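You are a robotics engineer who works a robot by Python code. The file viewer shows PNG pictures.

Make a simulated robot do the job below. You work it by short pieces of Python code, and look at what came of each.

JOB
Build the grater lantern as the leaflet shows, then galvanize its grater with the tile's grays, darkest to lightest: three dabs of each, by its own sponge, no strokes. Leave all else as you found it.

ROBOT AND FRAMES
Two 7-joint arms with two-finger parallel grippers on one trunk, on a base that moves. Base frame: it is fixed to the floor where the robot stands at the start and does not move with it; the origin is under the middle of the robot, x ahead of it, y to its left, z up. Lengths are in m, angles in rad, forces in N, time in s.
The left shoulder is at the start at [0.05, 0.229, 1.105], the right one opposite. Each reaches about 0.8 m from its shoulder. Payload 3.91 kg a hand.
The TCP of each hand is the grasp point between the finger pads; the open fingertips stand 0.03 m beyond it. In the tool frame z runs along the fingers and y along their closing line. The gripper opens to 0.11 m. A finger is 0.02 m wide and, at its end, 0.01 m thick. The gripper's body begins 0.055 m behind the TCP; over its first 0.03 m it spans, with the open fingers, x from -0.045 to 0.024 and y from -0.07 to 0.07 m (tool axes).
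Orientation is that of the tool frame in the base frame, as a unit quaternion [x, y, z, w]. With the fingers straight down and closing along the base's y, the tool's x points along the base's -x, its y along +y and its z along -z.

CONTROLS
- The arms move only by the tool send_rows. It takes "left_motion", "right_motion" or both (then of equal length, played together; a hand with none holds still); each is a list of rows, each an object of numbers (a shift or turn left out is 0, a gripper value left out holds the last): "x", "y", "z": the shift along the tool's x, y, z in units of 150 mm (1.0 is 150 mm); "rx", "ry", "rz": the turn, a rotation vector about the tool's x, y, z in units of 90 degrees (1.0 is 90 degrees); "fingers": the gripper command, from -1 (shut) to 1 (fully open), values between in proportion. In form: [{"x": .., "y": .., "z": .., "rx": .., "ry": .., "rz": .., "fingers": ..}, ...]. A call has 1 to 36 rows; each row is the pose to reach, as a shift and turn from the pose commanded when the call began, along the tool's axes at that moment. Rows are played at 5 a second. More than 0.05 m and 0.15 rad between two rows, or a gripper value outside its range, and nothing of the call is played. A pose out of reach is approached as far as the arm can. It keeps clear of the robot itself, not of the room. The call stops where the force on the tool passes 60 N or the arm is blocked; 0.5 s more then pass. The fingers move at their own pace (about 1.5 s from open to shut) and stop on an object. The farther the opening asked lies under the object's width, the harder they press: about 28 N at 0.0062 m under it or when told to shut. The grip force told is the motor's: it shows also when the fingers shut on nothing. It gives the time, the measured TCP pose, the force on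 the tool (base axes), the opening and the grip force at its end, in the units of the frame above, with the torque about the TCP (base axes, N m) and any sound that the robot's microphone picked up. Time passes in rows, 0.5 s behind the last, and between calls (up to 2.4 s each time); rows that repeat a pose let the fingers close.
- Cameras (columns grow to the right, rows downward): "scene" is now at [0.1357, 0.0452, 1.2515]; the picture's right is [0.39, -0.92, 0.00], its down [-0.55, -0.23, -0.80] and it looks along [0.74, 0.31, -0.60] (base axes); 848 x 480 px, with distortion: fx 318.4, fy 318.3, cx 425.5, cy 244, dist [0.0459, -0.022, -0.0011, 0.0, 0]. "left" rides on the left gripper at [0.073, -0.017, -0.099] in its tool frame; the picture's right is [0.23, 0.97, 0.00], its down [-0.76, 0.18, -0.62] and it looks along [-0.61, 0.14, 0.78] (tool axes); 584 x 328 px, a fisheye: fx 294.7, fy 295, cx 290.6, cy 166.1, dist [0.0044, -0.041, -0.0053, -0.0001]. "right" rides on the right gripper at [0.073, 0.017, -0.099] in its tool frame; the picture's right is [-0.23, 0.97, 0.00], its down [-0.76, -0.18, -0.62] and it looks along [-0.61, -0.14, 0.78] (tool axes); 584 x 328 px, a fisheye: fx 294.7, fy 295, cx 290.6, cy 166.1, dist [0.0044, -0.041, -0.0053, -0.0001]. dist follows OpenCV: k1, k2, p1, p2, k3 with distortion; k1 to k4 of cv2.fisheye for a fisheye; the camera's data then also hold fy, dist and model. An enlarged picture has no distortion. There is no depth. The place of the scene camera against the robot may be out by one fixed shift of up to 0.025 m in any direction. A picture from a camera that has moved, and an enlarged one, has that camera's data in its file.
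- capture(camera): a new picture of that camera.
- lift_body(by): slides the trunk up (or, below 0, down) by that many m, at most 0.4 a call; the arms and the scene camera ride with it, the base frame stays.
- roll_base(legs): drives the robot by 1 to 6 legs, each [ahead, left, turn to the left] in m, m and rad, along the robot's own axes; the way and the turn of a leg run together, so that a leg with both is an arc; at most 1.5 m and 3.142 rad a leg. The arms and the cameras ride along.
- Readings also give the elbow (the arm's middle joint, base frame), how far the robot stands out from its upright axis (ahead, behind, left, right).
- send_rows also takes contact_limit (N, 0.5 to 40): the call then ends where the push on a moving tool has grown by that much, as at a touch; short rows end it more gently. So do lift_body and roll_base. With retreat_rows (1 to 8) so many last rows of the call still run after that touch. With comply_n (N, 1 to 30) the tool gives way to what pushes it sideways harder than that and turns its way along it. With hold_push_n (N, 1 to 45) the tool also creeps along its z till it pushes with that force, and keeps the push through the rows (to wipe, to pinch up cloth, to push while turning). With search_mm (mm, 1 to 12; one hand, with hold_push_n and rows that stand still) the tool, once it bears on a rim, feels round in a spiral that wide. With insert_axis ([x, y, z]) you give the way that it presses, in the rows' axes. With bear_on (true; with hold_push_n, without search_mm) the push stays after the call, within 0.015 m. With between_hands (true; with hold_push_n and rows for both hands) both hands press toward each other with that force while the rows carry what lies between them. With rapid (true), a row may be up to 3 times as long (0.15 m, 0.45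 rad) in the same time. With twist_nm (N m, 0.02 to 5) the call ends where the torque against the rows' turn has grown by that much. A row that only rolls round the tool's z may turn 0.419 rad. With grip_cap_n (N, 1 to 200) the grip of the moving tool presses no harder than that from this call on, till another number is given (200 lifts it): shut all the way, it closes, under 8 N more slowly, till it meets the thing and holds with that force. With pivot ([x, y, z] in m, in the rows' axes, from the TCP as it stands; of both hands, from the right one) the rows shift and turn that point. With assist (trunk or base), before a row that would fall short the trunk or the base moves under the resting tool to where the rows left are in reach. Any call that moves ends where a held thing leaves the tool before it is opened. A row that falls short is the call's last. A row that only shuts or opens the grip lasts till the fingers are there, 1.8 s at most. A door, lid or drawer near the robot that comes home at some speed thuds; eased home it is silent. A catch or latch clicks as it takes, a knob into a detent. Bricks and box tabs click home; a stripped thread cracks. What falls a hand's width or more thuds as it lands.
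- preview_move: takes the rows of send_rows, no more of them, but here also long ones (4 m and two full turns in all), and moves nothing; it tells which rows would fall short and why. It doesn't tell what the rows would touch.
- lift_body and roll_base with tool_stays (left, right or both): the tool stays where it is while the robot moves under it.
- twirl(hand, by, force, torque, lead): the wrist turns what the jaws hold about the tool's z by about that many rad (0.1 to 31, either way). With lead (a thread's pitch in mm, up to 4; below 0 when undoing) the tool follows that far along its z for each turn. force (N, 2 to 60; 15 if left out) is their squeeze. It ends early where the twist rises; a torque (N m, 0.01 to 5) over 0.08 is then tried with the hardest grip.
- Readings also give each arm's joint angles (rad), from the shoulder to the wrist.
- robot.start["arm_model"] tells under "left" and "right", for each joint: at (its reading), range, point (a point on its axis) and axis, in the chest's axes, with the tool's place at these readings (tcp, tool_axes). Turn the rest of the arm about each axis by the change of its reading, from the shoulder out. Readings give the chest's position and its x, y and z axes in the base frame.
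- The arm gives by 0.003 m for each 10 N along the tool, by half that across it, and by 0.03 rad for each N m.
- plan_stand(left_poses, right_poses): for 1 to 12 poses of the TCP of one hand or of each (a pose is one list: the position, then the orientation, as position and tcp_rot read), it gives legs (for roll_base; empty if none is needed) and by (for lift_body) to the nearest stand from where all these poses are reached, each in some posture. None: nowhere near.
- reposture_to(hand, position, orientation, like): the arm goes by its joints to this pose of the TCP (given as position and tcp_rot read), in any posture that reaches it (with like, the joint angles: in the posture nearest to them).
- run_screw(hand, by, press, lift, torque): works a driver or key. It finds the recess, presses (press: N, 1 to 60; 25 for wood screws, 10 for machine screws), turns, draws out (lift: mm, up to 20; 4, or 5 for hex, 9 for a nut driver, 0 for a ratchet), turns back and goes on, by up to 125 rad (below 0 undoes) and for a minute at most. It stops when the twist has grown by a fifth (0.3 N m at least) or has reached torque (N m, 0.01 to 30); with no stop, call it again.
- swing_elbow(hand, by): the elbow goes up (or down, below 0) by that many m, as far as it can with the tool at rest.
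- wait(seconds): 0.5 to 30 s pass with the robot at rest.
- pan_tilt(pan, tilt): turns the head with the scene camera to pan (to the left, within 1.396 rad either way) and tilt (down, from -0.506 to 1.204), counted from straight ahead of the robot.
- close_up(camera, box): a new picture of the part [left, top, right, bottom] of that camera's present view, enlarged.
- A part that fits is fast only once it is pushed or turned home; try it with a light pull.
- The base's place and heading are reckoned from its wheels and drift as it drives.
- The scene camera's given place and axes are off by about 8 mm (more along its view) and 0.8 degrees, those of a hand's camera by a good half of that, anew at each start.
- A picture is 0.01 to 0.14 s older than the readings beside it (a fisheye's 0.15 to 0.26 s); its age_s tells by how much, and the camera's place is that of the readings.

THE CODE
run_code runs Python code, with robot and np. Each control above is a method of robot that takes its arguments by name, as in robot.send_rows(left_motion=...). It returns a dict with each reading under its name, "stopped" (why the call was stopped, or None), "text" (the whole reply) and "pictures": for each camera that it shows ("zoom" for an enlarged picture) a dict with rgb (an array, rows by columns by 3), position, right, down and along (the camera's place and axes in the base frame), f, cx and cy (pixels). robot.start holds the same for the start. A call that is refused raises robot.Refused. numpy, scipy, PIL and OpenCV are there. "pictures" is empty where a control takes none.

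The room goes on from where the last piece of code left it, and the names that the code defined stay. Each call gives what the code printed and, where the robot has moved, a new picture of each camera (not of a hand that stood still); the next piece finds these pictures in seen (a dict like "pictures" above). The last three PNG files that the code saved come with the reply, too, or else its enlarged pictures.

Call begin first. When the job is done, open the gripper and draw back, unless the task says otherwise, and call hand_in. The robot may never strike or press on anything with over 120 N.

Request:
begin()

```text
The code runs in /workdir/runs/start0.
time: 0.0
left_position: [0.2797, 0.2135, 1.1146]
left_tcp_rot: [0.0, 1.0, -0.001, 0.0]
left_wrist_force: [-0.4, 0.2, -0.2]
left_torque: [0.0, 0.01, 0.03]
left_opening: 0.1102
left_grasp_force: 0.1
left_joint angles: [-0.159, 2.29, 0.757, 2.231, -0.709, 1.485, -2.178]
left_elbow: [0.0998, 0.4524, 1.3151]
right_position: [0.3522, -0.0128, 1.0734]
right_tcp_rot: [0.0, 1.0, 0.0, 0.0]
right_wrist_force: [0.8, -1.5, 0.0]
right_torque: [0.01, 0.02, -0.03]
right_opening: 0.11
right_grasp_force: 0.0
right_joint angles: [1.838, 0.305, -1.337, 1.829, -1.236, 1.799, -1.548]
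right_elbow: [0.3386, -0.3034, 1.189]
trunk travel left (down, up): [-0.325, 0.178]
robot x, y, heading: [0.0004, -0.0012, 0.006]
stands out: [0.409, 0.295, 0.524, 0.361]
chest position: [-0.0007, -0.0008, 1.1047]
chest axes: [[1.0, 0.0, 0.0], [0.0, 1.0, 0.0], [0.0, 0.0, 1.0]]
head pan, tilt: [0.401, 0.639]
at 0 s; pictures: scene, right, left
```

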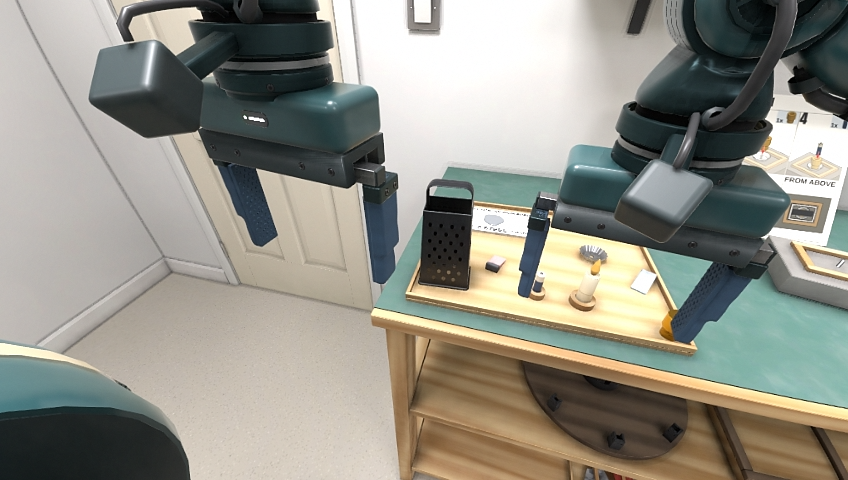

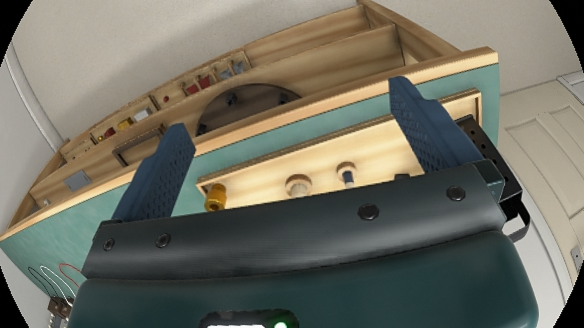

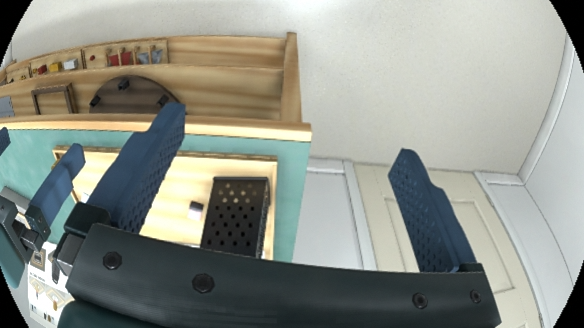

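```python
print({k:(v if k not in('pictures','text') else '...') for k,v in robot.start.items()})
print({k:{kk:vv for kk,vv in v.items() if kk!='rgb'} for k,v in robot.start['pictures'].items()})
r=robot.pan_tilt(pan=-0.2,tilt=0.6)
print(r['text'])
```

```text
{'stopped': None, 'text': '...', 'time': 0.0, 'left_position': [0.2797, 0.2135, 1.1146], 'left_tcp_rot': [0.0, 1.0, -0.001, 0.0], 'left_wrist_force': [-0.4, 0.2, -0.2], 'left_torque': [0.0, 0.01, 0.03], 'left_opening': 0.1102, 'left_grasp_force': 0.1, 'left_joint angles': [-0.159, 2.29, 0.757, 2.231, -0.709, 1.485, -2.178], 'left_elbow': [0.0998, 0.4524, 1.3151], 'right_position': [0.3522, -0.0128, 1.0734], 'right_tcp_rot': [0.0, 1.0, 0.0, 0.0], 'right_wrist_force': [0.8, -1.5, 0.0], 'right_torque': [0.01, 0.02, -0.03], 'right_opening': 0.11, 'right_grasp_force': 0.0, 'right_joint angles': [1.838, 0.305, -1.337, 1.829, -1.236, 1.799, -1.548], 'right_elbow': [0.3386, -0.3034, 1.189], 'trunk travel left (down, up)': [-0.325, 0.178], 'robot x, y, heading': [0.0004, -0.0012, 0.006], 'stands out': [0.409, 0.295, 0.524, 0.361], 'chest position': [-0.0007, -0.0008, 1.1047], 'chest axes': [[1.0, 0.0, 0.0], [0.0, 1.0, 0.0], [0.0, 0.0, 1.0]], 'head pan, tilt': [0.401, 0.639], 'pictures': '...', 'arm_model': {'left': {'at': [-0.1583, 2.29005, 0.75712, 2.23001, -0.70773, 1.48458, -2.17835], 'range': [[-1.15192, 2.96706], [-0.40143, 2.56563], [-2.56563, 2.56563], [0.03491, 2.51327], [-2.86234, 2.86234], [-2.00713, 2.00713], [-3.00197, 3.00197]], 'point': [[0.05, 0.1646, 0.0], [0.05, 0.229, 0.0], [0.0597, 0.299, 0.0605], [0.0982, 0.4532, 0.2096], [0.1641, 0.3809, 0.2165], [0.28, 0.214, 0.199], [0.28, 0.2139, 0.144]], 'axis': [[0.0, -1.0, 0.0], [0.9875, 0.0, -0.1576], [-0.1038, -0.7523, -0.6506], [0.5921, 0.4788, -0.6482], [-0.5681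, 0.8185, 0.0857], [0.8215, 0.5702, -0.0006], [0.0003, 0.0006, 1.0]], 'slides': [False, False, False, False, False, False, False], 'tcp': [0.28, 0.2139, 0.009], 'tool_axes': [[-1.0, 0.0008, 0.0003], [0.0008, 1.0, -0.0006], [-0.0003, -0.0006, -1.0]]}, 'right': {'at': [1.8387, 0.30596, -1.33675, 1.82858, -1.23534, 1.79891, -1.54898], 'range': [[-1.15192, 2.96706], [-0.40143, 2.56563], [-2.56563, 2.56563], [0.03491, 2.51327], [-2.86234, 2.86234], [-2.00713, 2.00713], [-3.00197, 3.00197]], 'point': [[0.05, -0.1646, 0.0], [0.05, -0.229, 0.0], [0.1355, -0.257, 0.0235], [0.3395, -0.3038, 0.0843], [0.3564, -0.2114, 0.1124], [0.3522, -0.0128, 0.1587], [0.3522, -0.0127, 0.1037]], 'axis': [[0.0, -1.0, 0.0], [0.2646, 0.0, -0.9643], [0.9196, -0.3011, 0.2524], [-0.3248, -0.2211, 0.9196], [-0.0206, 0.9737, 0.2268], [-0.9998, -0.0211, -0.0001], [0.0001, 0.0007, -1.0]], 'slides': [False, False, False, False, False, False, False], 'tcp': [0.3523, -0.0126, -0.0313], 'tool_axes': [[-1.0, 0.0008, -0.0001], [0.0008, 1.0, 0.0007], [0.0001, 0.0007, -1.0]]}}}
{'scene': {'position': array([0.1357, 0.0452, 1.2515]), 'right': array([ 0.3903, -0.9207,  0.    ]), 'down': array([-0.5492, -0.2328, -0.8026]), 'along': array([ 0.7389,  0.3133, -0.5965]), 'f': 318.4, 'cx': 425.5, 'cy': 244.0, 'fy': 318.3, 'dist': array([ 0.0459, -0.022 , -0.0011,  0.    ,  0.    ]), 'model': 'radial', 'age_s': 0.034}, 'right': {'position': array([0.2782, 0.0053, 1.1731]), 'right': array([ 0.2282,  0.9737, -0.    ]), 'down': array([ 0.7614, -0.1785,  0.6232]), 'along': array([ 0.6067, -0.1422, -0.782 ]), 'f': 294.7, 'cx': 290.6, 'cy': 166.1, 'fy': 295.0, 'dist': array([ 0.0044, -0.041 , -0.0053, -0.0001]), 'model': 'fisheye', 'age_s': 0.228}, 'left': {'position': array([0.2066, 0.1982, 1.212 ]), 'right': array([-2.265e-01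,  9.740e-01, -5.000e-04]), 'down': array([0.7621, 0.1776, 0.6226]), 'along': array([ 0.6065,  0.1407, -0.7825]), 'f': 294.7, 'cx': 290.6, 'cy': 166.1, 'fy': 295.0, 'dist': array([ 0.0044, -0.041 , -0.0053, -0.0001]), 'model': 'fisheye', 'age_s': 0.179}}
time: 1.4
left_position: [0.2797, 0.2135, 1.1146]
left_tcp_rot: [0.0, 1.0, -0.001, 0.0]
left_wrist_force: [0.4, 0.4, 0.4]
left_torque: [-0.02, -0.04, 0.0]
left_opening: 0.1102
left_grasp_force: 0.1
left_joint angles: [-0.159, 2.29, 0.757, 2.231, -0.709, 1.485, -2.178]
left_elbow: [0.0998, 0.4524, 1.3151]
right_position: [0.3522, -0.0129, 1.0734]
right_tcp_rot: [0.0, 1.0, 0.0, 0.0]
right_wrist_force: [-0.2, 0.8, -0.5]
right_torque: [-0.02, -0.02, 0.02]
right_opening: 0.11
right_grasp_force: 0.0
right_joint angles: [1.838, 0.305, -1.337, 1.829, -1.236, 1.799, -1.548]
right_elbow: [0.3386, -0.3034, 1.189]
trunk travel left (down, up): [-0.325, 0.178]
robot x, y, heading: [0.0004, -0.0012, 0.006]
stands out: [0.409, 0.295, 0.524, 0.361]
chest position: [-0.0007, -0.0008, 1.1047]
chest axes: [[1.0, 0.0, 0.0], [0.0, 1.0, 0.0], [0.0, 0.0, 1.0]]
head pan, tilt: [-0.202, 0.6]
at 1 s; pictures: scene
```

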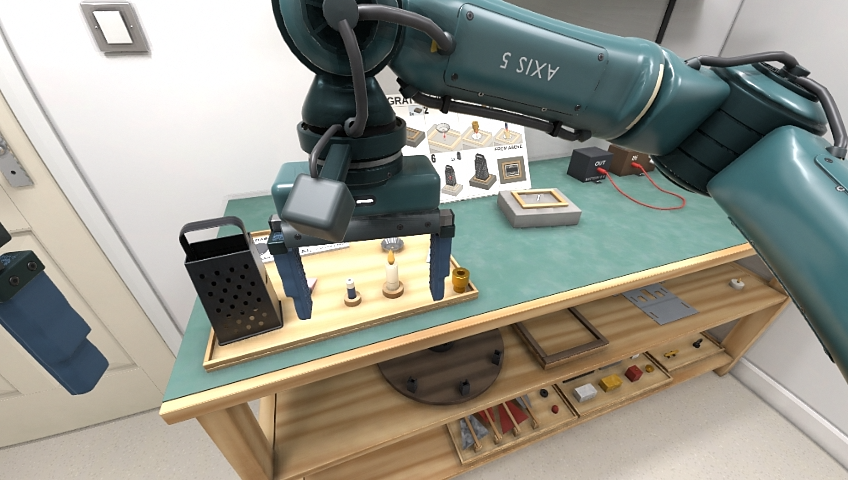

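```python
from scipy.spatial.transform import Rotation as Rot
import cv2
from PIL import Image
S={}
def upd(r):
    for k,v in r.items():
        if k not in('pictures','text'): S[k]=v
    return r
upd(robot.start); upd(r)
def pose(h): return np.array(S[h+'_position'],float), Rot.from_quat(S[h+'_tcp_rot'])
def brief(r,hs=('left','right')):
    print('t',r.get('time'),'stopped:',r.get('stopped'))
    for h in hs:
        print(' ',h,r.get(h+'_position'),r.get(h+'_tcp_rot'),'F',r.get(h+'_wrist_force'),'T',r.get(h+'_torque'),'open',r.get(h+'_opening'),'grip',r.get(h+'_grasp_force'))
    for l in r['text'].split('\n'):
        if not any(l.startswith(p) for p in ('time','left_','right_','trunk','robot x','stands','chest','head','at ')): print('  >',l)
def mkrow(p0,R0,p,R,f=None):
    d=R0.inv().apply(np.array(p)-p0)/0.15
    rv=(R0.inv()*R).as_rotvec()/(np.pi/2)
    row=dict(x=float(d[0]),y=float(d[1]),z=float(d[2]),rx=float(rv[0]),ry=float(rv[1]),rz=float(rv[2]))
    if f is not None: row['fingers']=float(f)
    return row
def linrows(h,p,R=None,step=0.03,astep=0.12,f=None,nmin=1):
    p0,R0=pose(h); p=np.array(p,float)
    if R is None: R=R0
    rv=(R0.inv()*R).as_rotvec()
    n=int(max(nmin,np.ceil(np.linalg.norm(p-p0)/step),np.ceil(np.linalg.norm(rv)/astep)))
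    return [mkrow(p0,R0,p0+(p-p0)*i/n,R0*Rot.from_rotvec(rv*i/n),f) for i in range(1,n+1)]
def move(h,p,R=None,step=0.03,astep=0.12,f=None,quiet=False,hold=0,**kw):
    rows=linrows(h,p,R,step,astep,f)
    rows+= [rows[-1]]*hold
    assert len(rows)<=36,len(rows)
    r=upd(robot.send_rows(**{h+'_motion':rows},**kw))
    if not quiet: brief(r,(h,))
    return r
def prev(h,p,R=None):
    rows=linrows(h,p,R,0.045,0.14)
    r=robot.preview_move(**{h+'_motion':rows}); print(r['text']); return r
DOWN=Rot.from_quat([0,1,0,0])
prev('right',[0.2,-0.42,1.1],DOWN)
r=move('right',[0.2,-0.42,1.1],DOWN)
print(r['text'])
```

```text
right hand would fall short: row 8, 9, 10 (row 8: joint 1, 6 at its end (1 is at the shoulder); short by 0.012 m and 0.0 rad; another posture of the arm reaches the last pose; with assist the robot looks for a place from which the rows are in reach)
t 4.9 stopped: None
  right [0.2348, -0.3268, 1.0936] [0.0, 1.0, 0.001, 0.0] F [-0.2, 0.6, 0.5] T [0.03, 0.02, 0.01] open 0.11 grip 0.1
  > right hand out of reach, approached as far as the arm can: row 12 (row 12: joint 1, 6 at its end (1 is at the shoulder); short by 0.014 m and 0.0 rad)
  > right joints allow a turn about the tool's z of: [5.061, -0.698]
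time: 4.9
left_position: [0.2795, 0.2134, 1.1146]
left_tcp_rot: [0.001, 1.0, -0.001, 0.0]
left_wrist_force: [-0.9, -0.2, 0.0]
left_torque: [0.01, -0.04, 0.02]
left_opening: 0.1102
left_grasp_force: 0.0
left_joint angles: [-0.157, 2.292, 0.756, 2.231, -0.707, 1.484, -2.178]
left_elbow: [0.0998, 0.4524, 1.3151]
right_position: [0.2348, -0.3268, 1.0936]
right_tcp_rot: [0.0, 1.0, 0.001, 0.0]
right_wrist_force: [-0.2, 0.6, 0.5]
right_torque: [0.03, 0.02, 0.01]
right_opening: 0.11
right_grasp_force: 0.1
right_joint angles: [2.953, 1.478, -2.208, 2.339, -0.941, 2.005, -2.176]
right_elbow: [0.0708, -0.539, 1.1441]
right hand out of reach, approached as far as the arm can: row 12 (row 12: joint 1, 6 at its end (1 is at the shoulder); short by 0.014 m and 0.0 rad)
right joints allow a turn about the tool's z of: [5.061, -0.698]
trunk travel left (down, up): [-0.325, 0.178]
robot x, y, heading: [0.0004, -0.0012, 0.006]
stands out: [0.327, 0.295, 0.524, 0.601]
chest position: [-0.0008, -0.0008, 1.1048]
chest axes: [[1.0, 0.0, 0.0002], [0.0, 1.0, 0.0], [-0.0002, 0.0, 1.0]]
head pan, tilt: [-0.202, 0.599]
at 5 s; pictures: scene, right
```

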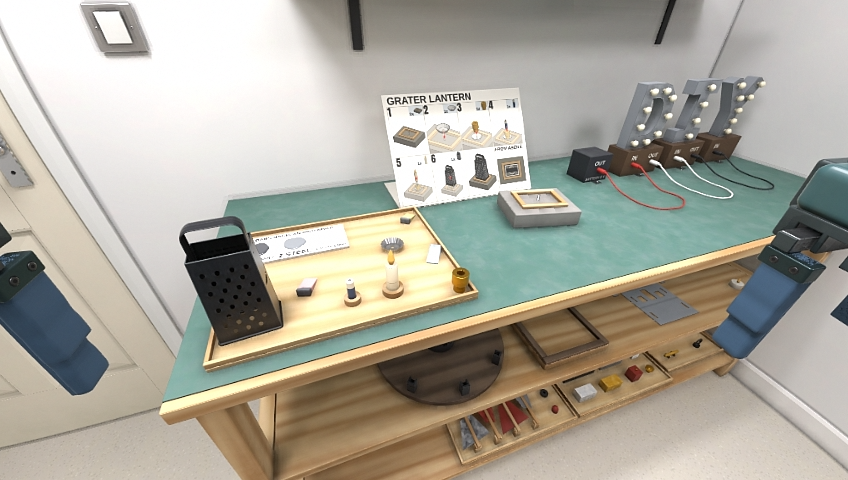

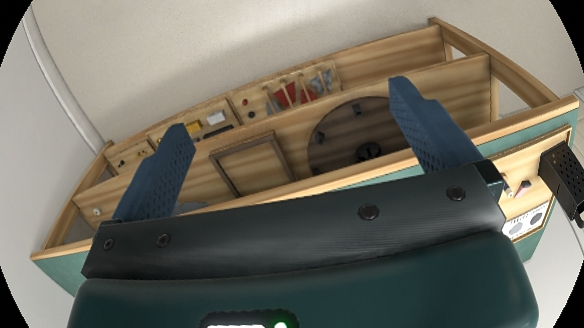

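```python
def zoom(cam,box,name=None):
    r=robot.close_up(camera=cam,box=[int(b) for b in box]); z=r['pictures']['zoom']
    if name: Image.fromarray(z['rgb']).save(name)
    return z
z=zoom('scene',[375,82,535,212],'a.png'); print(z['rgb'].shape,{k:v for k,v in z.items() if k!='rgb'})
z=zoom('scene',[170,195,340,375],'b.png')
z=zoom('scene',[330,195,490,315],'c.png')
```

```text
(482, 848, 3) {'position': array([ 0.1444, -0.0236,  1.2562]), 'right': array([-2.008e-01, -9.796e-01, -1.000e-04]), 'down': array([-0.5526,  0.1133, -0.8257]), 'along': array([ 0.8089, -0.1657, -0.5641]), 'f': 1196.0, 'cx': 314.0, 'cy': 601.2, 'age_s': 0.022}
at 5 s; pictures: a.png, b.png, c.png
```

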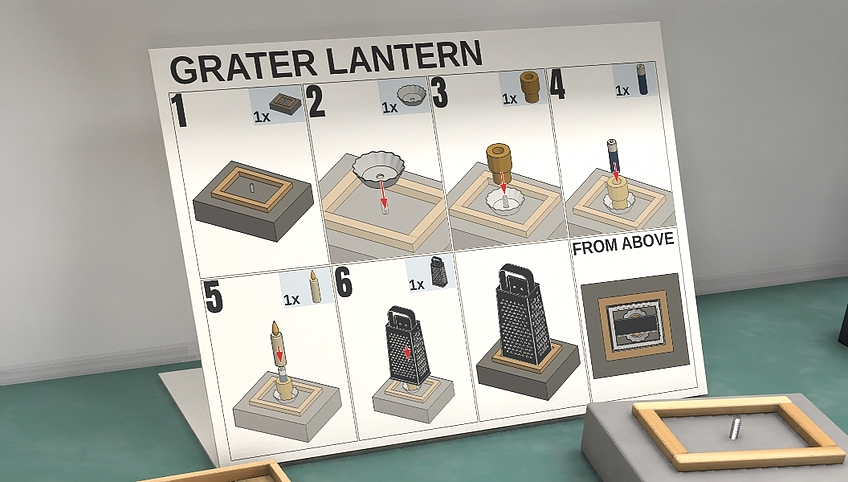

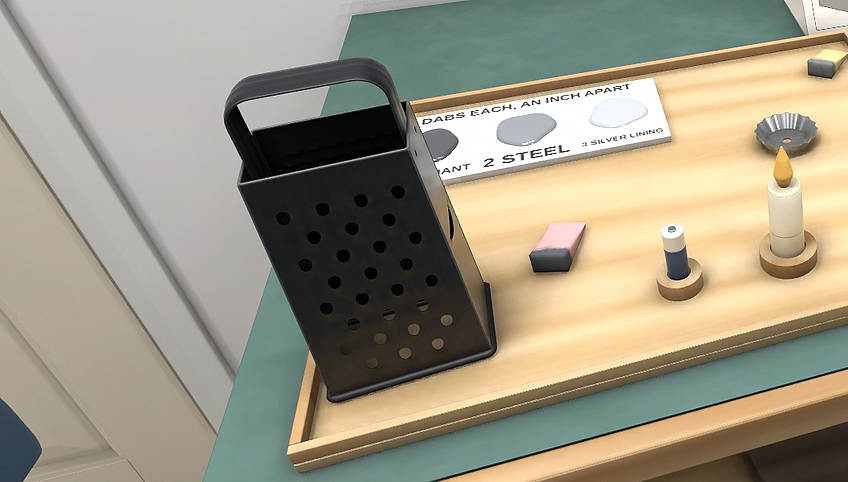

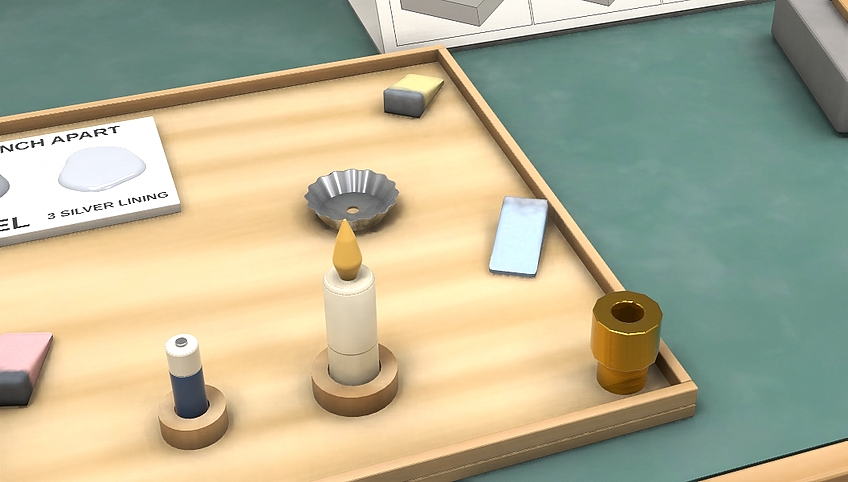

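```python
z=zoom('scene',[385,100,460,155],'a.png')
z=zoom('scene',[452,95,527,150],'b.png')
z=zoom('scene',[390,150,465,205],'c.png')
```

```text
at 5 s; pictures: a.png, b.png, c.png
```

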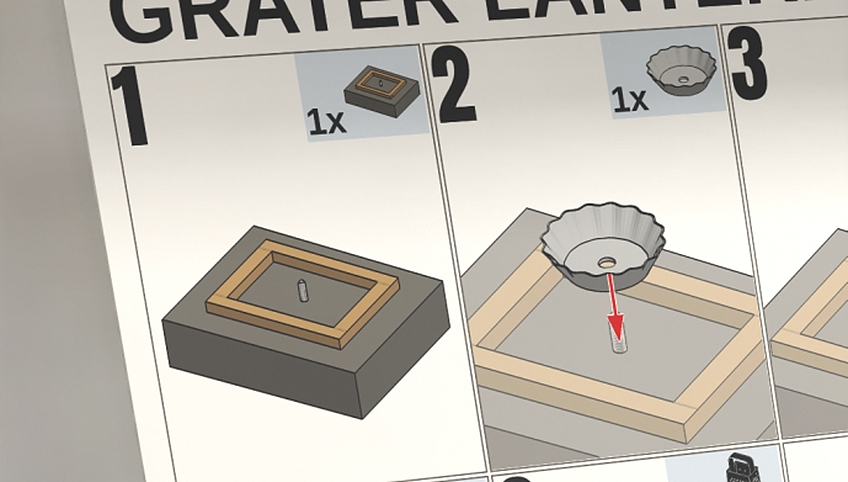

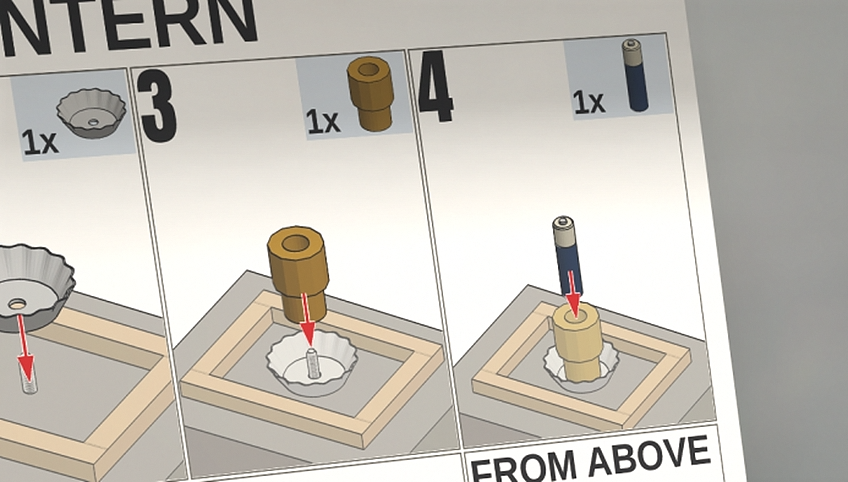

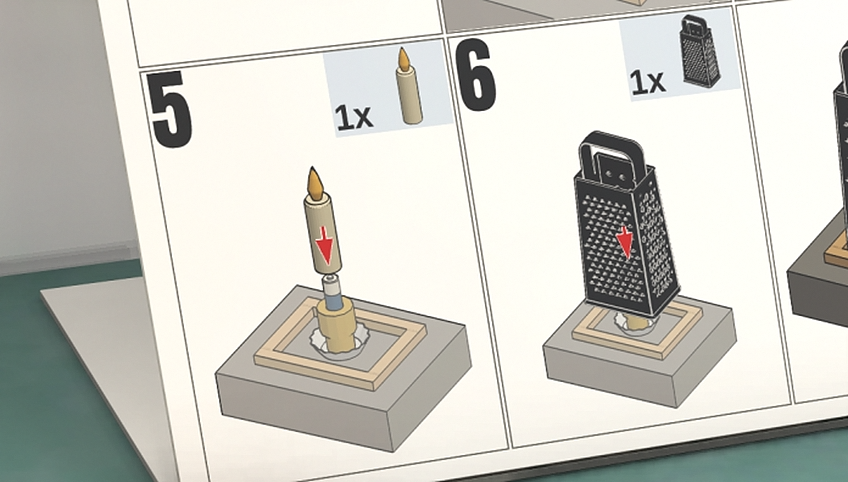

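```python
z=zoom('scene',[458,140,533,198],'a.png')
z=zoom('scene',[245,215,355,270],'b.png')
z=zoom('scene',[490,178,590,235],'c.png')
```

```text
at 5 s; pictures: a.png, b.png, c.png
```

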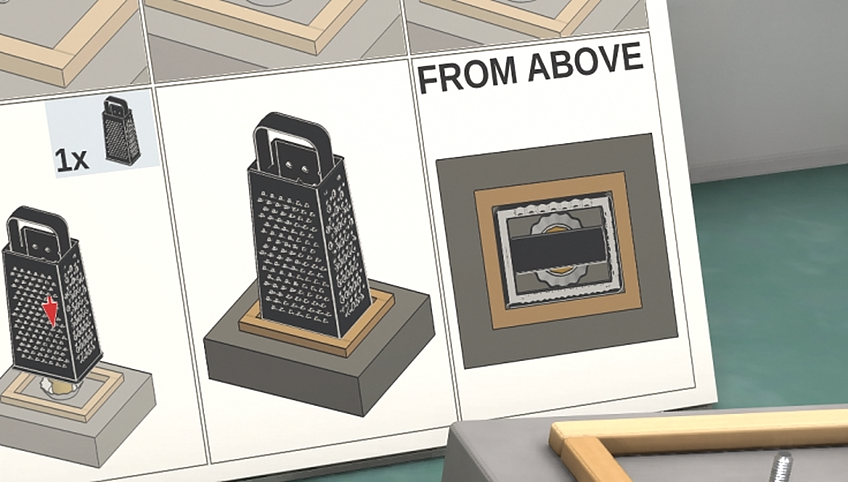

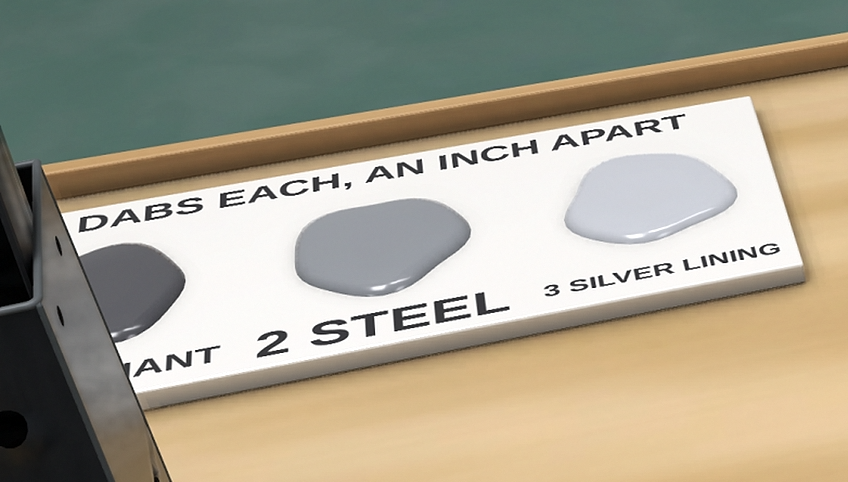

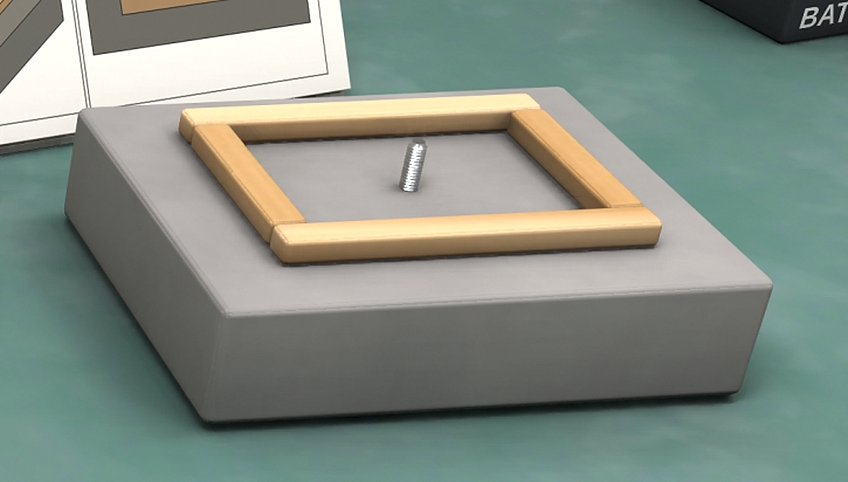

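```python
def camR(c): return np.array([c['right'],c['down'],c['along']],float).T
def ray(c,u,v):
    f=c['f']; fy=c.get('fy',f) or f
    K=np.array([[f,0,c['cx']],[0,fy,c['cy']],[0,0,1.]])
    m=c.get('model')
    pt=np.array([[[u,v]]],float)
    if m=='fisheye': n=cv2.fisheye.undistortPoints(pt,K,np.array(c['dist'],float))[0,0]
    elif m=='radial': n=cv2.undistortPoints(pt,K,np.array(c['dist'],float))[0,0]
    else: n=np.array([(u-c['cx'])/f,(v-c['cy'])/fy])
    d=camR(c)@np.array([n[0],n[1],1.]); return np.array(c['position'],float),d/np.linalg.norm(d)
def proj(c,P):
    P=np.atleast_2d(np.array(P,float)); Q=(P-np.array(c['position']))@camR(c)
    f=c['f']; fy=c.get('fy',f) or f
    K=np.array([[f,0,c['cx']],[0,fy,c['cy']],[0,0,1.]]); m=c.get('model')
    if m=='fisheye': return cv2.fisheye.projectPoints(Q.reshape(-1,1,3),np.zeros(3),np.zeros(3),K,np.array(c['dist'],float))[0].reshape(-1,2)
    if m=='radial': return cv2.projectPoints(Q,np.zeros(3),np.zeros(3),K,np.array(c['dist'],float))[0].reshape(-1,2)
    return np.stack([Q[:,0]/Q[:,2]*f+c['cx'],Q[:,1]/Q[:,2]*fy+c['cy']],1)
def onz(c,u,v,z):
    o,d=ray(c,u,v); return o+d*(z-o[2])/d[2]
def tri(obs):
    A=np.zeros((3,3));b=np.zeros(3);rs=[ray(*o) for o in obs]
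    for o,d in rs:
        M=np.eye(3)-np.outer(d,d);A+=M;b+=M@o
    P=np.linalg.solve(A,b)
    return P,[round(float(np.linalg.norm(np.cross(P-o,d))),4) for o,d in rs]
np.set_printoptions(precision=4,suppress=True)
s0=robot.start['pictures']['scene'];l0=robot.start['pictures']['left'];r0=robot.start['pictures']['right'];s1=seen['scene'];r1=seen['right']
print('table corner',tri([(s0,372,314),(s1,160,411),(l0,311,125),(r0,497,50)]))
print('brass top',tri([(s1,461,272),(r0,216,203)]))
print('tray corner',tri([(s0,406,295),(s1,204,364),(l0,277,157),(r0,480,90)]))
```

```text
table corner (array([0.4169, 0.2655, 0.8456]), [0.0084, 0.0124, 0.012, 0.0135])
brass top (array([ 0.5204, -0.1545,  0.9212]), [0.0098, 0.0098])
tray corner (array([0.473 , 0.2298, 0.8543]), [0.0061, 0.0118, 0.0088, 0.0143])
at 5 s; pictures: none, as the robot has not moved
```

```python
for n,(u,v,z) in dict(stud=(538,201,0.89),blockFL=(515,226,0.85),blockFR=(579,224,0.85),brass=(460,290,0.855),candle=(393,292,0.855),batt=(352,302,0.855),tin=(392,249,0.855),pink=(306,290,0.86),yel=(407,220,0.86),blue=(433,254,0.86),p2=(294,243,0.86),p3=(326,237,0.86),grater=(250,328,0.855),tc1=(160,411,.85),tc2=(750,245,.85),tb=(228,200,.85),leaf=(398,207,0.85),leaf2=(531,188,0.85)).items():
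    print(n,onz(s1,u,v,z))
print(robot.start['arm_model']['right']['range'])
```

```text
stud [ 0.8006 -0.4475  0.89  ]
blockFL [ 0.7594 -0.3739  0.85  ]
blockFR [ 0.7361 -0.5308  0.85  ]
brass [ 0.5597 -0.1735  0.855 ]
candle [ 0.5792 -0.052   0.855 ]
batt [0.5684 0.0215 0.855 ]
tin [ 0.7154 -0.0659  0.855 ]
pink [0.6111 0.1017 0.86  ]
yel [ 0.825  -0.1162  0.86  ]
blue [ 0.6727 -0.148   0.86  ]
p2 [0.7743 0.1427 0.86  ]
p3 [0.7854 0.0755 0.86  ]
grater [0.5428 0.1806 0.855 ]
tc1 [0.4273 0.2605 0.85  ]
tc2 [ 0.5786 -0.8396  0.85  ]
tb [1.0492 0.3518 0.85  ]
leaf [ 0.9168 -0.1054  0.85  ]
leaf2 [ 0.9563 -0.5151  0.85  ]
[[-1.15192, 2.96706], [-0.40143, 2.56563], [-2.56563, 2.56563], [0.03491, 2.51327], [-2.86234, 2.86234], [-2.00713, 2.00713], [-3.00197, 3.00197]]
at 5 s; pictures: none, as the robot has not moved
```

```python
r=move('right',[0.26,-0.28,1.12],DOWN,quiet=True)
r=upd(robot.roll_base(legs=[[0.115,-0.155,0.131]]))
print(r['text'])
r=upd(robot.pan_tilt(pan=0,tilt=0.75))
```

```text
time: 7.9
left_position: [0.3723, 0.1037, 1.1146]
left_tcp_rot: [-0.067, 0.998, 0.0, 0.0]
left_wrist_force: [-0.9, -0.4, -0.4]
left_torque: [-0.02, -0.04, -0.02]
left_opening: 0.1102
left_grasp_force: 0.0
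left_joint angles: [-0.159, 2.29, 0.756, 2.231, -0.709, 1.484, -2.178]
left_elbow: [0.162, 0.3157, 1.3142]
right_position: [0.4196, -0.3866, 1.1201]
right_tcp_rot: [-0.067, 0.998, -0.001, 0.001]
right_wrist_force: [0.4, -0.1, 0.2]
right_torque: [-0.03, -0.01, -0.03]
right_opening: 0.11
right_grasp_force: 0.1
right_joint angles: [2.705, 1.243, -1.976, 2.257, -0.862, 1.871, -2.089]
right_elbow: [0.2995, -0.6438, 1.2109]
trunk travel left (down, up): [-0.326, 0.177]
robot x, y, heading: [0.1239, -0.1471, 0.135]
stands out: [0.327, 0.295, 0.524, 0.582]
chest position: [0.125, -0.1468, 1.1059]
chest axes: [[0.9909, 0.1347, 0.0003], [-0.1347, 0.9909, -0.0005], [-0.0004, 0.0005, 1.0]]
head pan, tilt: [-0.202, 0.599]
at 9 s; pictures: scene, right, left
```

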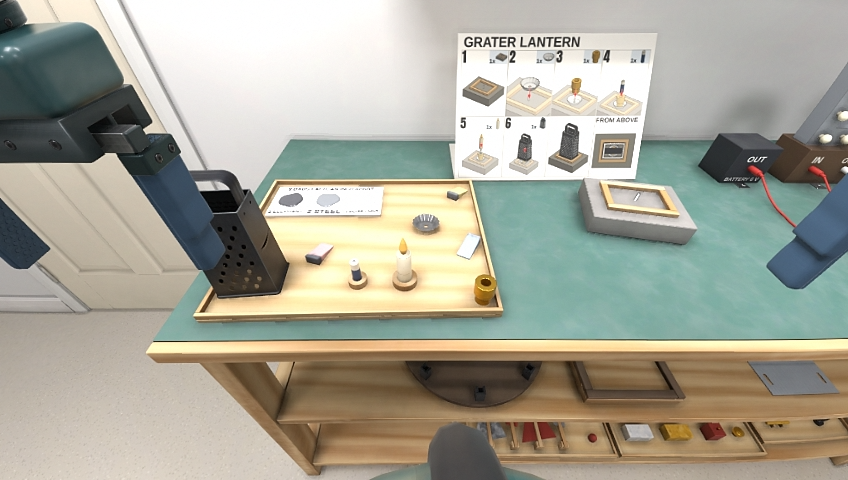

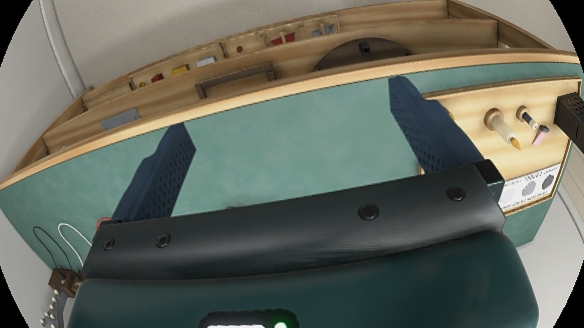

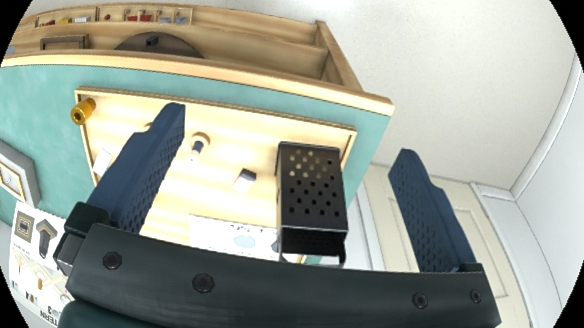

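```python
s2=seen['scene']
z=zoom('scene',[260,175,390,225],'a.png')
z=zoom('scene',[400,180,500,265],'b.png')
z=zoom('scene',[295,230,425,300],'c.png')
```

```text
at 9 s; pictures: a.png, b.png, c.png
```

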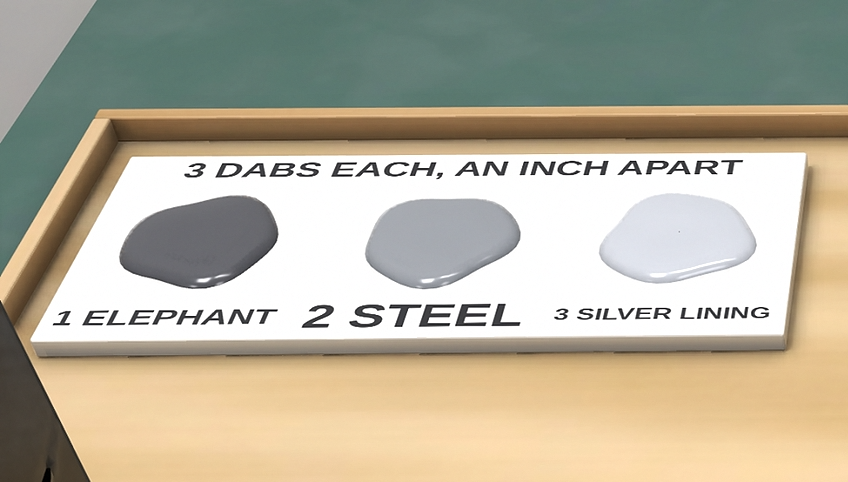

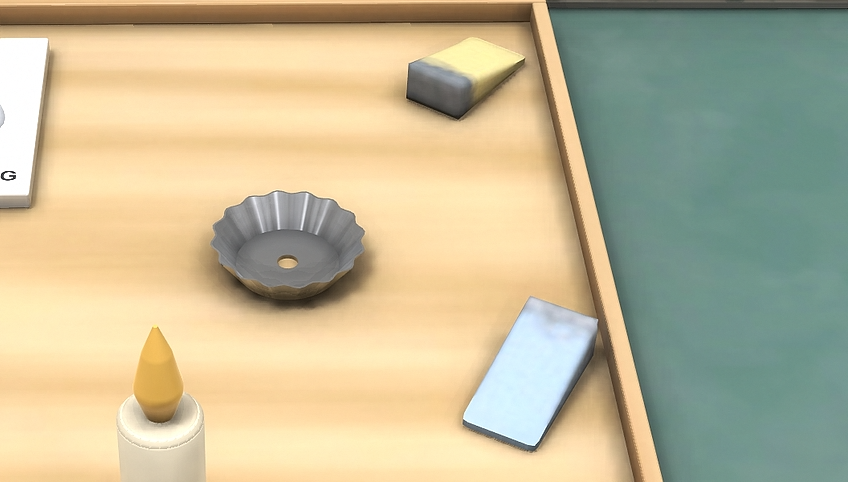

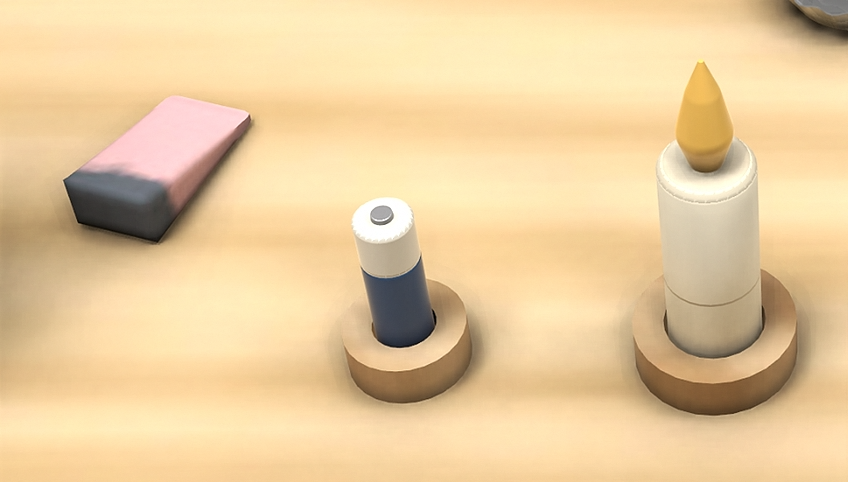

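```python
AM=robot.start['arm_model']
def fk_chest(h,q,pts=False):
    m=AM[h]; R=np.eye(3); t=np.zeros(3); P=[];A=[]
    for i in range(7):
        a=np.array(m['axis'][i],float); a/=np.linalg.norm(a); p=np.array(m['point'][i],float)
        P.append(R@p+t);A.append(R@a)
        Ri=Rot.from_rotvec(a*(q[i]-m['at'][i])).as_matrix()
        t=R@(p-Ri@p)+t; R=R@Ri
    T=Rot.from_matrix(np.array(m['tool_axes']).T).as_matrix()
    out=(R@np.array(m['tcp'])+t,R@T)
    return out+(np.array(P),np.array(A)) if pts else out
def chest(): return np.array(S['chest position']),Rot.from_matrix(np.array(S['chest axes']).T).as_matrix()
for h in('left','right'):
    c,C=chest(); p,R=fk_chest(h,S[h+'_joint angles']); print(c+C@p,S[h+'_position'],Rot.from_matrix(C@R).as_quat())
from scipy.optimize import least_squares
def ik(h,p,R,q0=None,ch=None,w=0.02):
    c,C=ch or chest(); pc=C.T@(np.array(p)-c); Rc=C.T@R.as_matrix()
    rg=np.array(AM[h]['range']); q0=np.array(S[h+'_joint angles'] if q0 is None else q0,float)
    mid=rg.mean(1);half=(rg[:,1]-rg[:,0])/2
    def res(q):
        a,B=fk_chest(h,q)
        return np.r_[(a-pc)*10,Rot.from_matrix(B@Rc.T).as_rotvec()*2,w*((q-mid)/half)**3]
    s=least_squares(res,np.clip(q0,rg[:,0]+1e-3,rg[:,1]-1e-3),bounds=(rg[:,0],rg[:,1]),max_nfev=60)
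    a,B,P,A=fk_chest(h,s.x,True)
    return s.x,np.linalg.norm(a-pc),np.linalg.norm(Rot.from_matrix(B@Rc.T).as_rotvec()),c+C@P[3]
PSI=0.135
N=np.array([np.cos(PSI),np.sin(PSI),0]);T=np.array([-np.sin(PSI),np.cos(PSI),0]);Z=np.array([0,0,1.])
def W(n,t,z): return n*N+t*T+z*Z
def NT(p): p=np.array(p); return np.array([p@N,p@T,p[2]])
def RD(yaw=0,tilt=0,roll=0):
    # yaw relative to bench normal; tilt>0: fingers point forward (away from camera side)
    return Rot.from_euler('z',PSI+yaw)*Rot.from_euler('y',-tilt)*Rot.from_euler('x',roll)*DOWN
print(RD(0,0.3).apply([0,0,1]))
for n,o in dict(stud=[(s1,538,201),(s2,637,199)],brass=[(s1,461,272),(s2,485,282)],ctip=[(s1,391,251),(s2,403,238)],batt=[(s1,350,281),(s2,355,261)],tc=[(s1,160,411),(s2,147,352)]).items():
    P,e=tri(o);print(n,NT(P),e)
print(NT(chest()[0]))
for n,p in dict(stud=(0.72,-0.54,0.93),tin=(0.69,-0.16,0.88),candle=(0.55,-0.13,0.92),batt=(0.55,-0.06,0.9),brass=(0.52,-0.24,0.9)).items():
    print(n,ik('right',W(*p),RD()))
```

```text
[0.3726 0.1028 1.1141] [0.3735, 0.1025, 1.1141] [-0.0669  0.9978  0.0004 -0.0007]
[ 0.4198 -0.3881  1.12  ] [0.4205, -0.3887, 1.1197] [-0.0665  0.9978  0.0004 -0.0003]
[ 0.2928  0.0398 -0.9553]
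stud [ 0.7765 -0.5875  0.8638] [0.0007, 0.0007]
brass [ 0.531  -0.2461  0.8984] [0.0001, 0.0001]
ctip [ 0.5718 -0.1322  0.9438] [0.0005, 0.0005]
batt [ 0.5734 -0.0582  0.8968] [0.0001, 0.0001]
tc [0.4578 0.2001 0.8488] [0.0015, 0.0015]
[ 0.1033 -0.1625  1.1059]
stud (array([ 1.5988,  0.6258, -1.5788,  0.7554, -1.5681,  1.5845, -3.002 ]), np.float64(0.002283424807172761), np.float64(0.014733871207300988), array([ 0.4874, -0.4957,  1.1131]))
tin (array([ 1.5439, -0.0567, -1.6772,  0.715 , -1.5092,  1.4816, -2.3711]), np.float64(2.1663227323899843e-05), np.float64(0.00013774360174650255), array([ 0.505 , -0.2886,  1.0955]))
candle (array([ 1.7361,  0.1346, -1.7647,  1.4927, -1.3921,  1.4149, -1.8134]), np.float64(3.5118299713156498e-06), np.float64(4.168919160813367e-05), array([ 0.511 , -0.3479,  1.1531]))
batt (array([ 1.6516, -0.0884, -1.7315,  1.2562, -1.4414,  1.4368, -1.8121]), np.float64(9.645595290544963e-06), np.float64(7.371477036398835e-05), array([ 0.5018, -0.2794,  1.1275]))
brass (array([ 1.7129,  0.5005, -1.7883,  1.8592, -1.4924,  1.3932, -1.8034]), np.float64(1.0513998429074464e-06), np.float64(2.1433135156580738e-05), array([ 0.4989, -0.4601,  1.1415]))
at 9 s; pictures: none, as the robot has not moved
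```

```python
CAMP={'left':np.array([0.073,-0.017,-0.099]),'right':np.array([0.073,0.017,-0.099])}
def cam_in_tool(h):
    c=robot.start['pictures'][h]; p=np.array(robot.start[h+'_position']);R=Rot.from_quat(robot.start[h+'_tcp_rot'])
    return R.inv().apply(c['position']-p),R.inv().as_matrix()@camR(c)
for h in CAMP: print(cam_in_tool(h))
def lookpose(h,target,R,dist,px=(290,115)):
    cp,cR=cam_in_tool(h); c=dict(robot.start['pictures'][h]); c.update(position=np.zeros(3),right=cR[:,0],down=cR[:,1],along=cR[:,2])
    _,d=ray(c,*px); return np.array(target)-R.apply(CAMP[h]+d*dist)
V={}
def snap(h,name):
    r=upd(robot.capture(camera=h)); c=dict(r['pictures'][h]); 
    if h!='scene': c['tcp']=pose(h)
    V[name]=c; return c
tg=W(0.61,-0.16,0.87)
for yaw in (0,0.8,-0.8):
    p=lookpose('right',tg,RD(yaw),0.30); print(NT(p),ik('right',p,RD(yaw))[:3])
p=lookpose('right',tg,RD(0),0.30)
r=move('right',p,RD(0))
r=robot.capture(camera='right');print(r['text'],r.keys())
```

```text
(array([ 0.0731, -0.0155, -0.0974]), array([[ 0.2265, -0.7621, -0.6065],
       [ 0.974 ,  0.1764,  0.1423],
       [-0.0014, -0.623 ,  0.7822]]))
(array([ 0.074 ,  0.0181, -0.0997]), array([[-0.2282, -0.7614, -0.6067],
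       [ 0.9737, -0.1785, -0.1422],
       [ 0.    , -0.6232,  0.782 ]]))
[ 0.5432 -0.1436  1.0343] (array([ 2.0032,  0.1691, -1.7477,  1.4832, -1.1374,  1.5167, -1.8776]), np.float64(4.532935849148812e-06), np.float64(5.193641328356314e-05))
[ 0.5517 -0.1965  1.0343] (array([ 1.9425,  0.3291, -1.6781,  1.5741, -1.22  ,  1.5864, -2.7128]), np.float64(9.862602809112564e-06), np.float64(8.870617840672398e-05))
[ 0.5752 -0.1007  1.0343] (array([ 1.9683, -0.0075, -1.7567,  1.2012, -1.1334,  1.5489, -1.1753]), np.float64(8.133968579577269e-06), np.float64(7.593368342838677e-05))
t 11.9 stopped: None
  right [0.5567, -0.0694, 1.0348] [-0.067, 0.998, -0.001, 0.0] F [-0.4, -0.6, -0.8] T [0.02, -0.02, 0.02] open 0.11 grip 0.0
  > right joints allow a turn about the tool's z of: [5.411, -1.047]
taken dict_keys(['stopped', 'text', 'taken', 'pictures'])
at 12 s; pictures: scene, right
```

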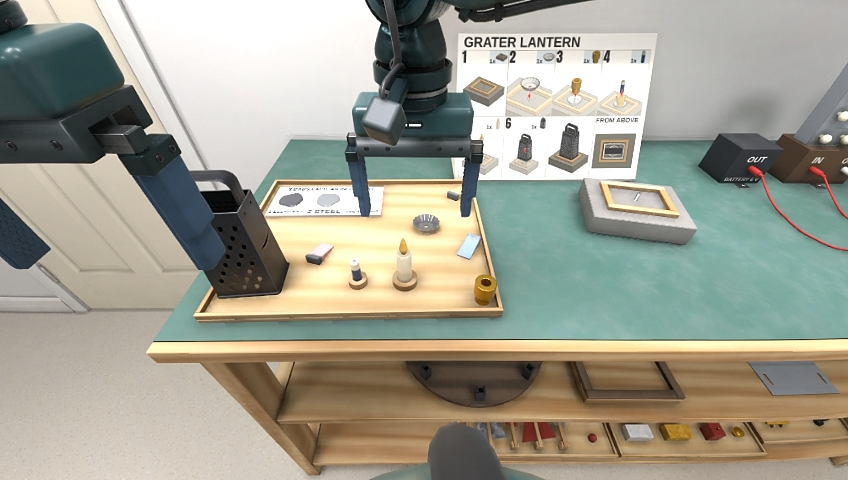

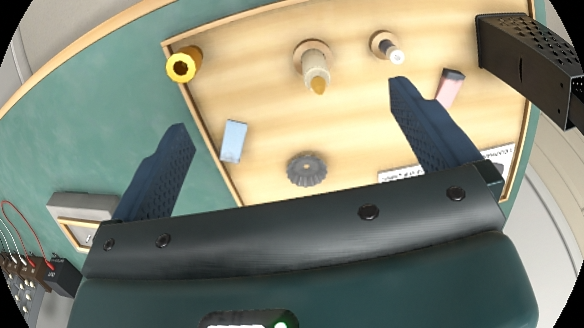

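```python
def camnow(h):
    return dict(robot.capture(camera=h)['pictures'][h])
def zat(h,P,half=30,name=None,c=None):
    c=c or camnow(h); u,v=proj(c,P)[0]; H,Wd=c['rgb'].shape[:2]
    hw=half*Wd/H
    box=[max(0,u-hw),max(0,v-half),min(Wd,u+hw),min(H,v+half)]
    z=dict(zoom(h,box,name)); 
    if h!='scene': z['tcp']=pose(h)
    return z
c=camnow('right'); p,R=pose('right'); print(R.inv().apply(c['position']-p),R.inv().as_matrix()@camR(c))
z1=zoom('right',[260,143,354,196],'a.png');z2=zoom('right',[280,25,420,105],'b.png');z3=zoom('right',[140,35,234,88],'c.png')
print(z1['rgb'].shape,{k:v for k,v in z1.items() if k!='rgb'})
```

```text
[ 0.0733  0.0168 -0.0992] [[-0.2271 -0.7625 -0.6059]
 [ 0.9739 -0.1774 -0.1418]
 [ 0.0006 -0.6222  0.7828]]
(584, 584, 3) {'position': array([ 0.4818, -0.0623,  1.134 ]), 'right': array([ 0.0949,  0.9955, -0.0026]), 'down': array([ 0.7793, -0.0726,  0.6225]), 'along': array([ 0.6195, -0.0611, -0.7826]), 'f': 1805.0, 'cx': 188.3, 'cy': 270.4, 'age_s': 0.206}
at 12 s; pictures: a.png, b.png, c.png
```

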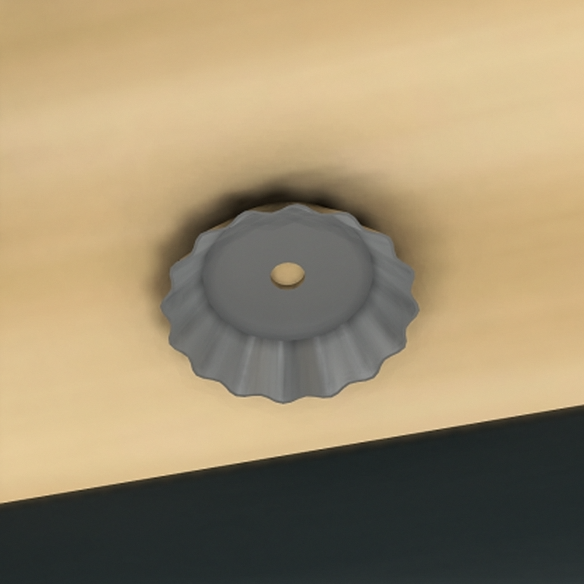

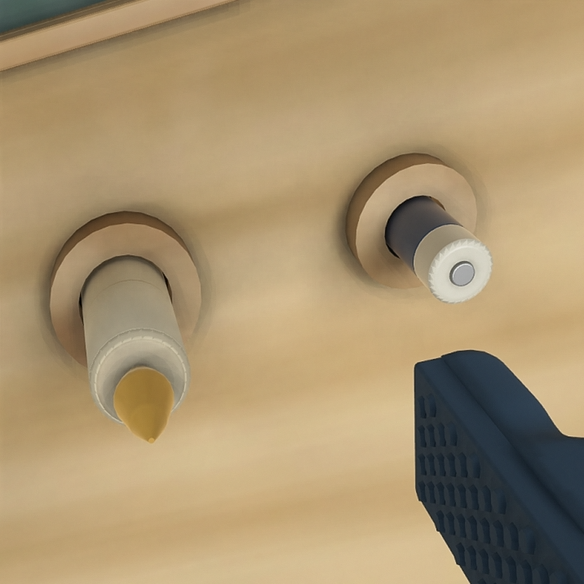

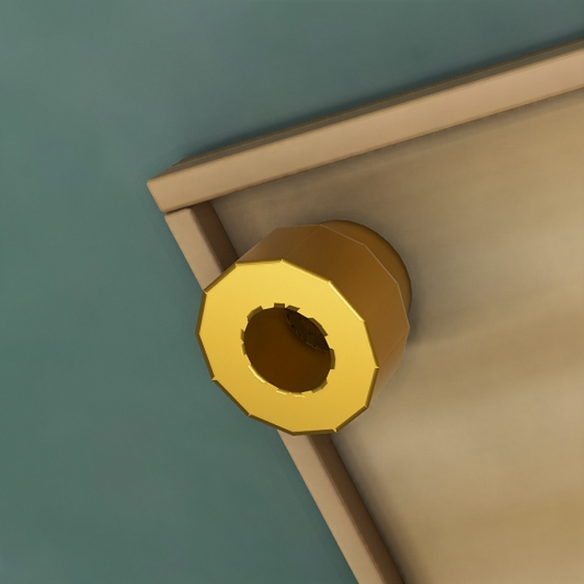

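```python
def zsq(h,P,half=25,c=None):
    c=c or camnow(h); u,v=proj(c,P)[0]; H,Wd=c['rgb'].shape[:2]
    if not(5<u<Wd-5 and 5<v<H-5): return None
    box=[max(0,u-half),max(0,v-half),min(Wd,u+half),min(H,v+half)]
    z=dict(zoom(h,box)); z['main']={k:v for k,v in c.items() if k!='rgb'}; z['h']=h
    return z
F=dict(tin=onz(z1,288,274,0.858),batt=onz(z2,462,274,0.905),ctip=onz(z2,151,441,0.95),brass=onz(z3,288,349,0.90),corner=onz(z3,147,182,0.868))
print({k:NT(v) for k,v in F.items()})
views=[]
def grab(h,F):
    c=camnow(h); d={k:zsq(h,P,25,c) for k,P in F.items()}; d['_c']=c; return d
views.append(grab('right',F))
for yaw,tilt,dist,tg in [(0.8,0,0.28,W(0.60,-0.17,0.87)),(-0.8,0,0.30,W(0.60,-0.17,0.87)),(0,-0.45,0.29,W(0.60,-0.16,0.87)),(0.1,0.2,0.3,W(0.60,-0.16,0.87))]:
    p=lookpose('right',tg,RD(yaw,tilt),dist); print(NT(p),ik('right',p,RD(yaw,tilt))[1:3])
    assert p[2]>1.0
    r=move('right',p,RD(yaw,tilt),hold=2)
    views.append(grab('right',F))
def montage(views,keys,name,sz=240):
    M=np.zeros((sz*len(views),sz*len(keys),3),np.uint8)
    for i,d in enumerate(views):
        for j,k in enumerate(keys):
            z=d.get(k)
            if z is None: continue
            M[i*sz:(i+1)*sz,j*sz:(j+1)*sz]=cv2.resize(z['rgb'],(sz,sz),interpolation=cv2.INTER_AREA)
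    Image.fromarray(M).save(name)
KEYS=list(F)
montage(views[:3],KEYS,'a.png');montage(views[3:],KEYS,'b.png')
print([[None if d[k] is None else d[k]['rgb'].shape for k in KEYS] for d in views])
```

```text
{'tin': array([ 0.6879, -0.1585,  0.858 ]), 'batt': array([ 0.5551, -0.0562,  0.905 ]), 'ctip': array([ 0.5562, -0.1263,  0.95  ]), 'brass': array([ 0.5237, -0.2375,  0.9   ]), 'corner': array([ 0.4991, -0.2629,  0.868 ])}
[ 0.5498 -0.2014  1.0168] (np.float64(9.29414592413951e-06), np.float64(8.443513416247533e-05))
t 13.8 stopped: None
  right [0.5721, -0.1236, 1.0164] [-0.453, 0.891, 0.004, 0.001] F [0.2, 0.3, 0.8] T [-0.04, 0.03, -0.01] open 0.11 grip 0.1
  > right joints allow a turn about the tool's z of: [6.109, -0.175]
[ 0.5652 -0.1107  1.0343] (np.float64(6.469651004824356e-06), np.float64(6.580832990818567e-05))
t 17.1 stopped: None
  right [0.5752, -0.0346, 1.0351] [0.332, 0.943, -0.002, -0.001] F [-0.8, 0.6, -0.3] T [0.0, 0.02, 0.03] open 0.11 grip 0.0
  > right joints allow a turn about the tool's z of: [4.538, -1.92]
[ 0.6117 -0.1447  1.0371] (np.float64(0.0001190181646892124), np.float64(0.0006230997292571202))
t 19.4 stopped: None
  right [0.6262, -0.0607, 1.0362] [-0.071, 0.972, -0.015, -0.223] F [0.4, -0.1, 0.5] T [-0.01, -0.01, 0.03] open 0.11 grip 0.0
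  > right joints allow a turn about the tool's z of: [5.585, -0.524]
[ 0.5007 -0.1535  1.0178] (np.float64(1.0422241085635386e-06), np.float64(2.7290614182921865e-05))
t 21.1 stopped: None
  right [0.5163, -0.0848, 1.0163] [-0.116, 0.988, 0.01, 0.101] F [-0.3, 0.3, 0.4] T [-0.02, 0.07, 0.0] open 0.11 grip 0.0
  > right joints allow a turn about the tool's z of: [3.665, -1.222]
[[(584, 584, 3), (584, 584, 3), (584, 584, 3), (584, 584, 3), (584, 584, 3)], [(584, 584, 3), (584, 584, 3), (584, 584, 3), (584, 584, 3), None], [(584, 584, 3), None, (584, 584, 3), (584, 584, 3), (584, 584, 3)], [(584, 584, 3), (584, 584, 3), (584, 584, 3), (584, 584, 3), (584, 584, 3)], [(584, 584, 3), (584, 584, 3), (584, 584, 3), (584, 584, 3), (584, 584, 3)]]
at 21 s; pictures: scene, right, a.png, b.png
```

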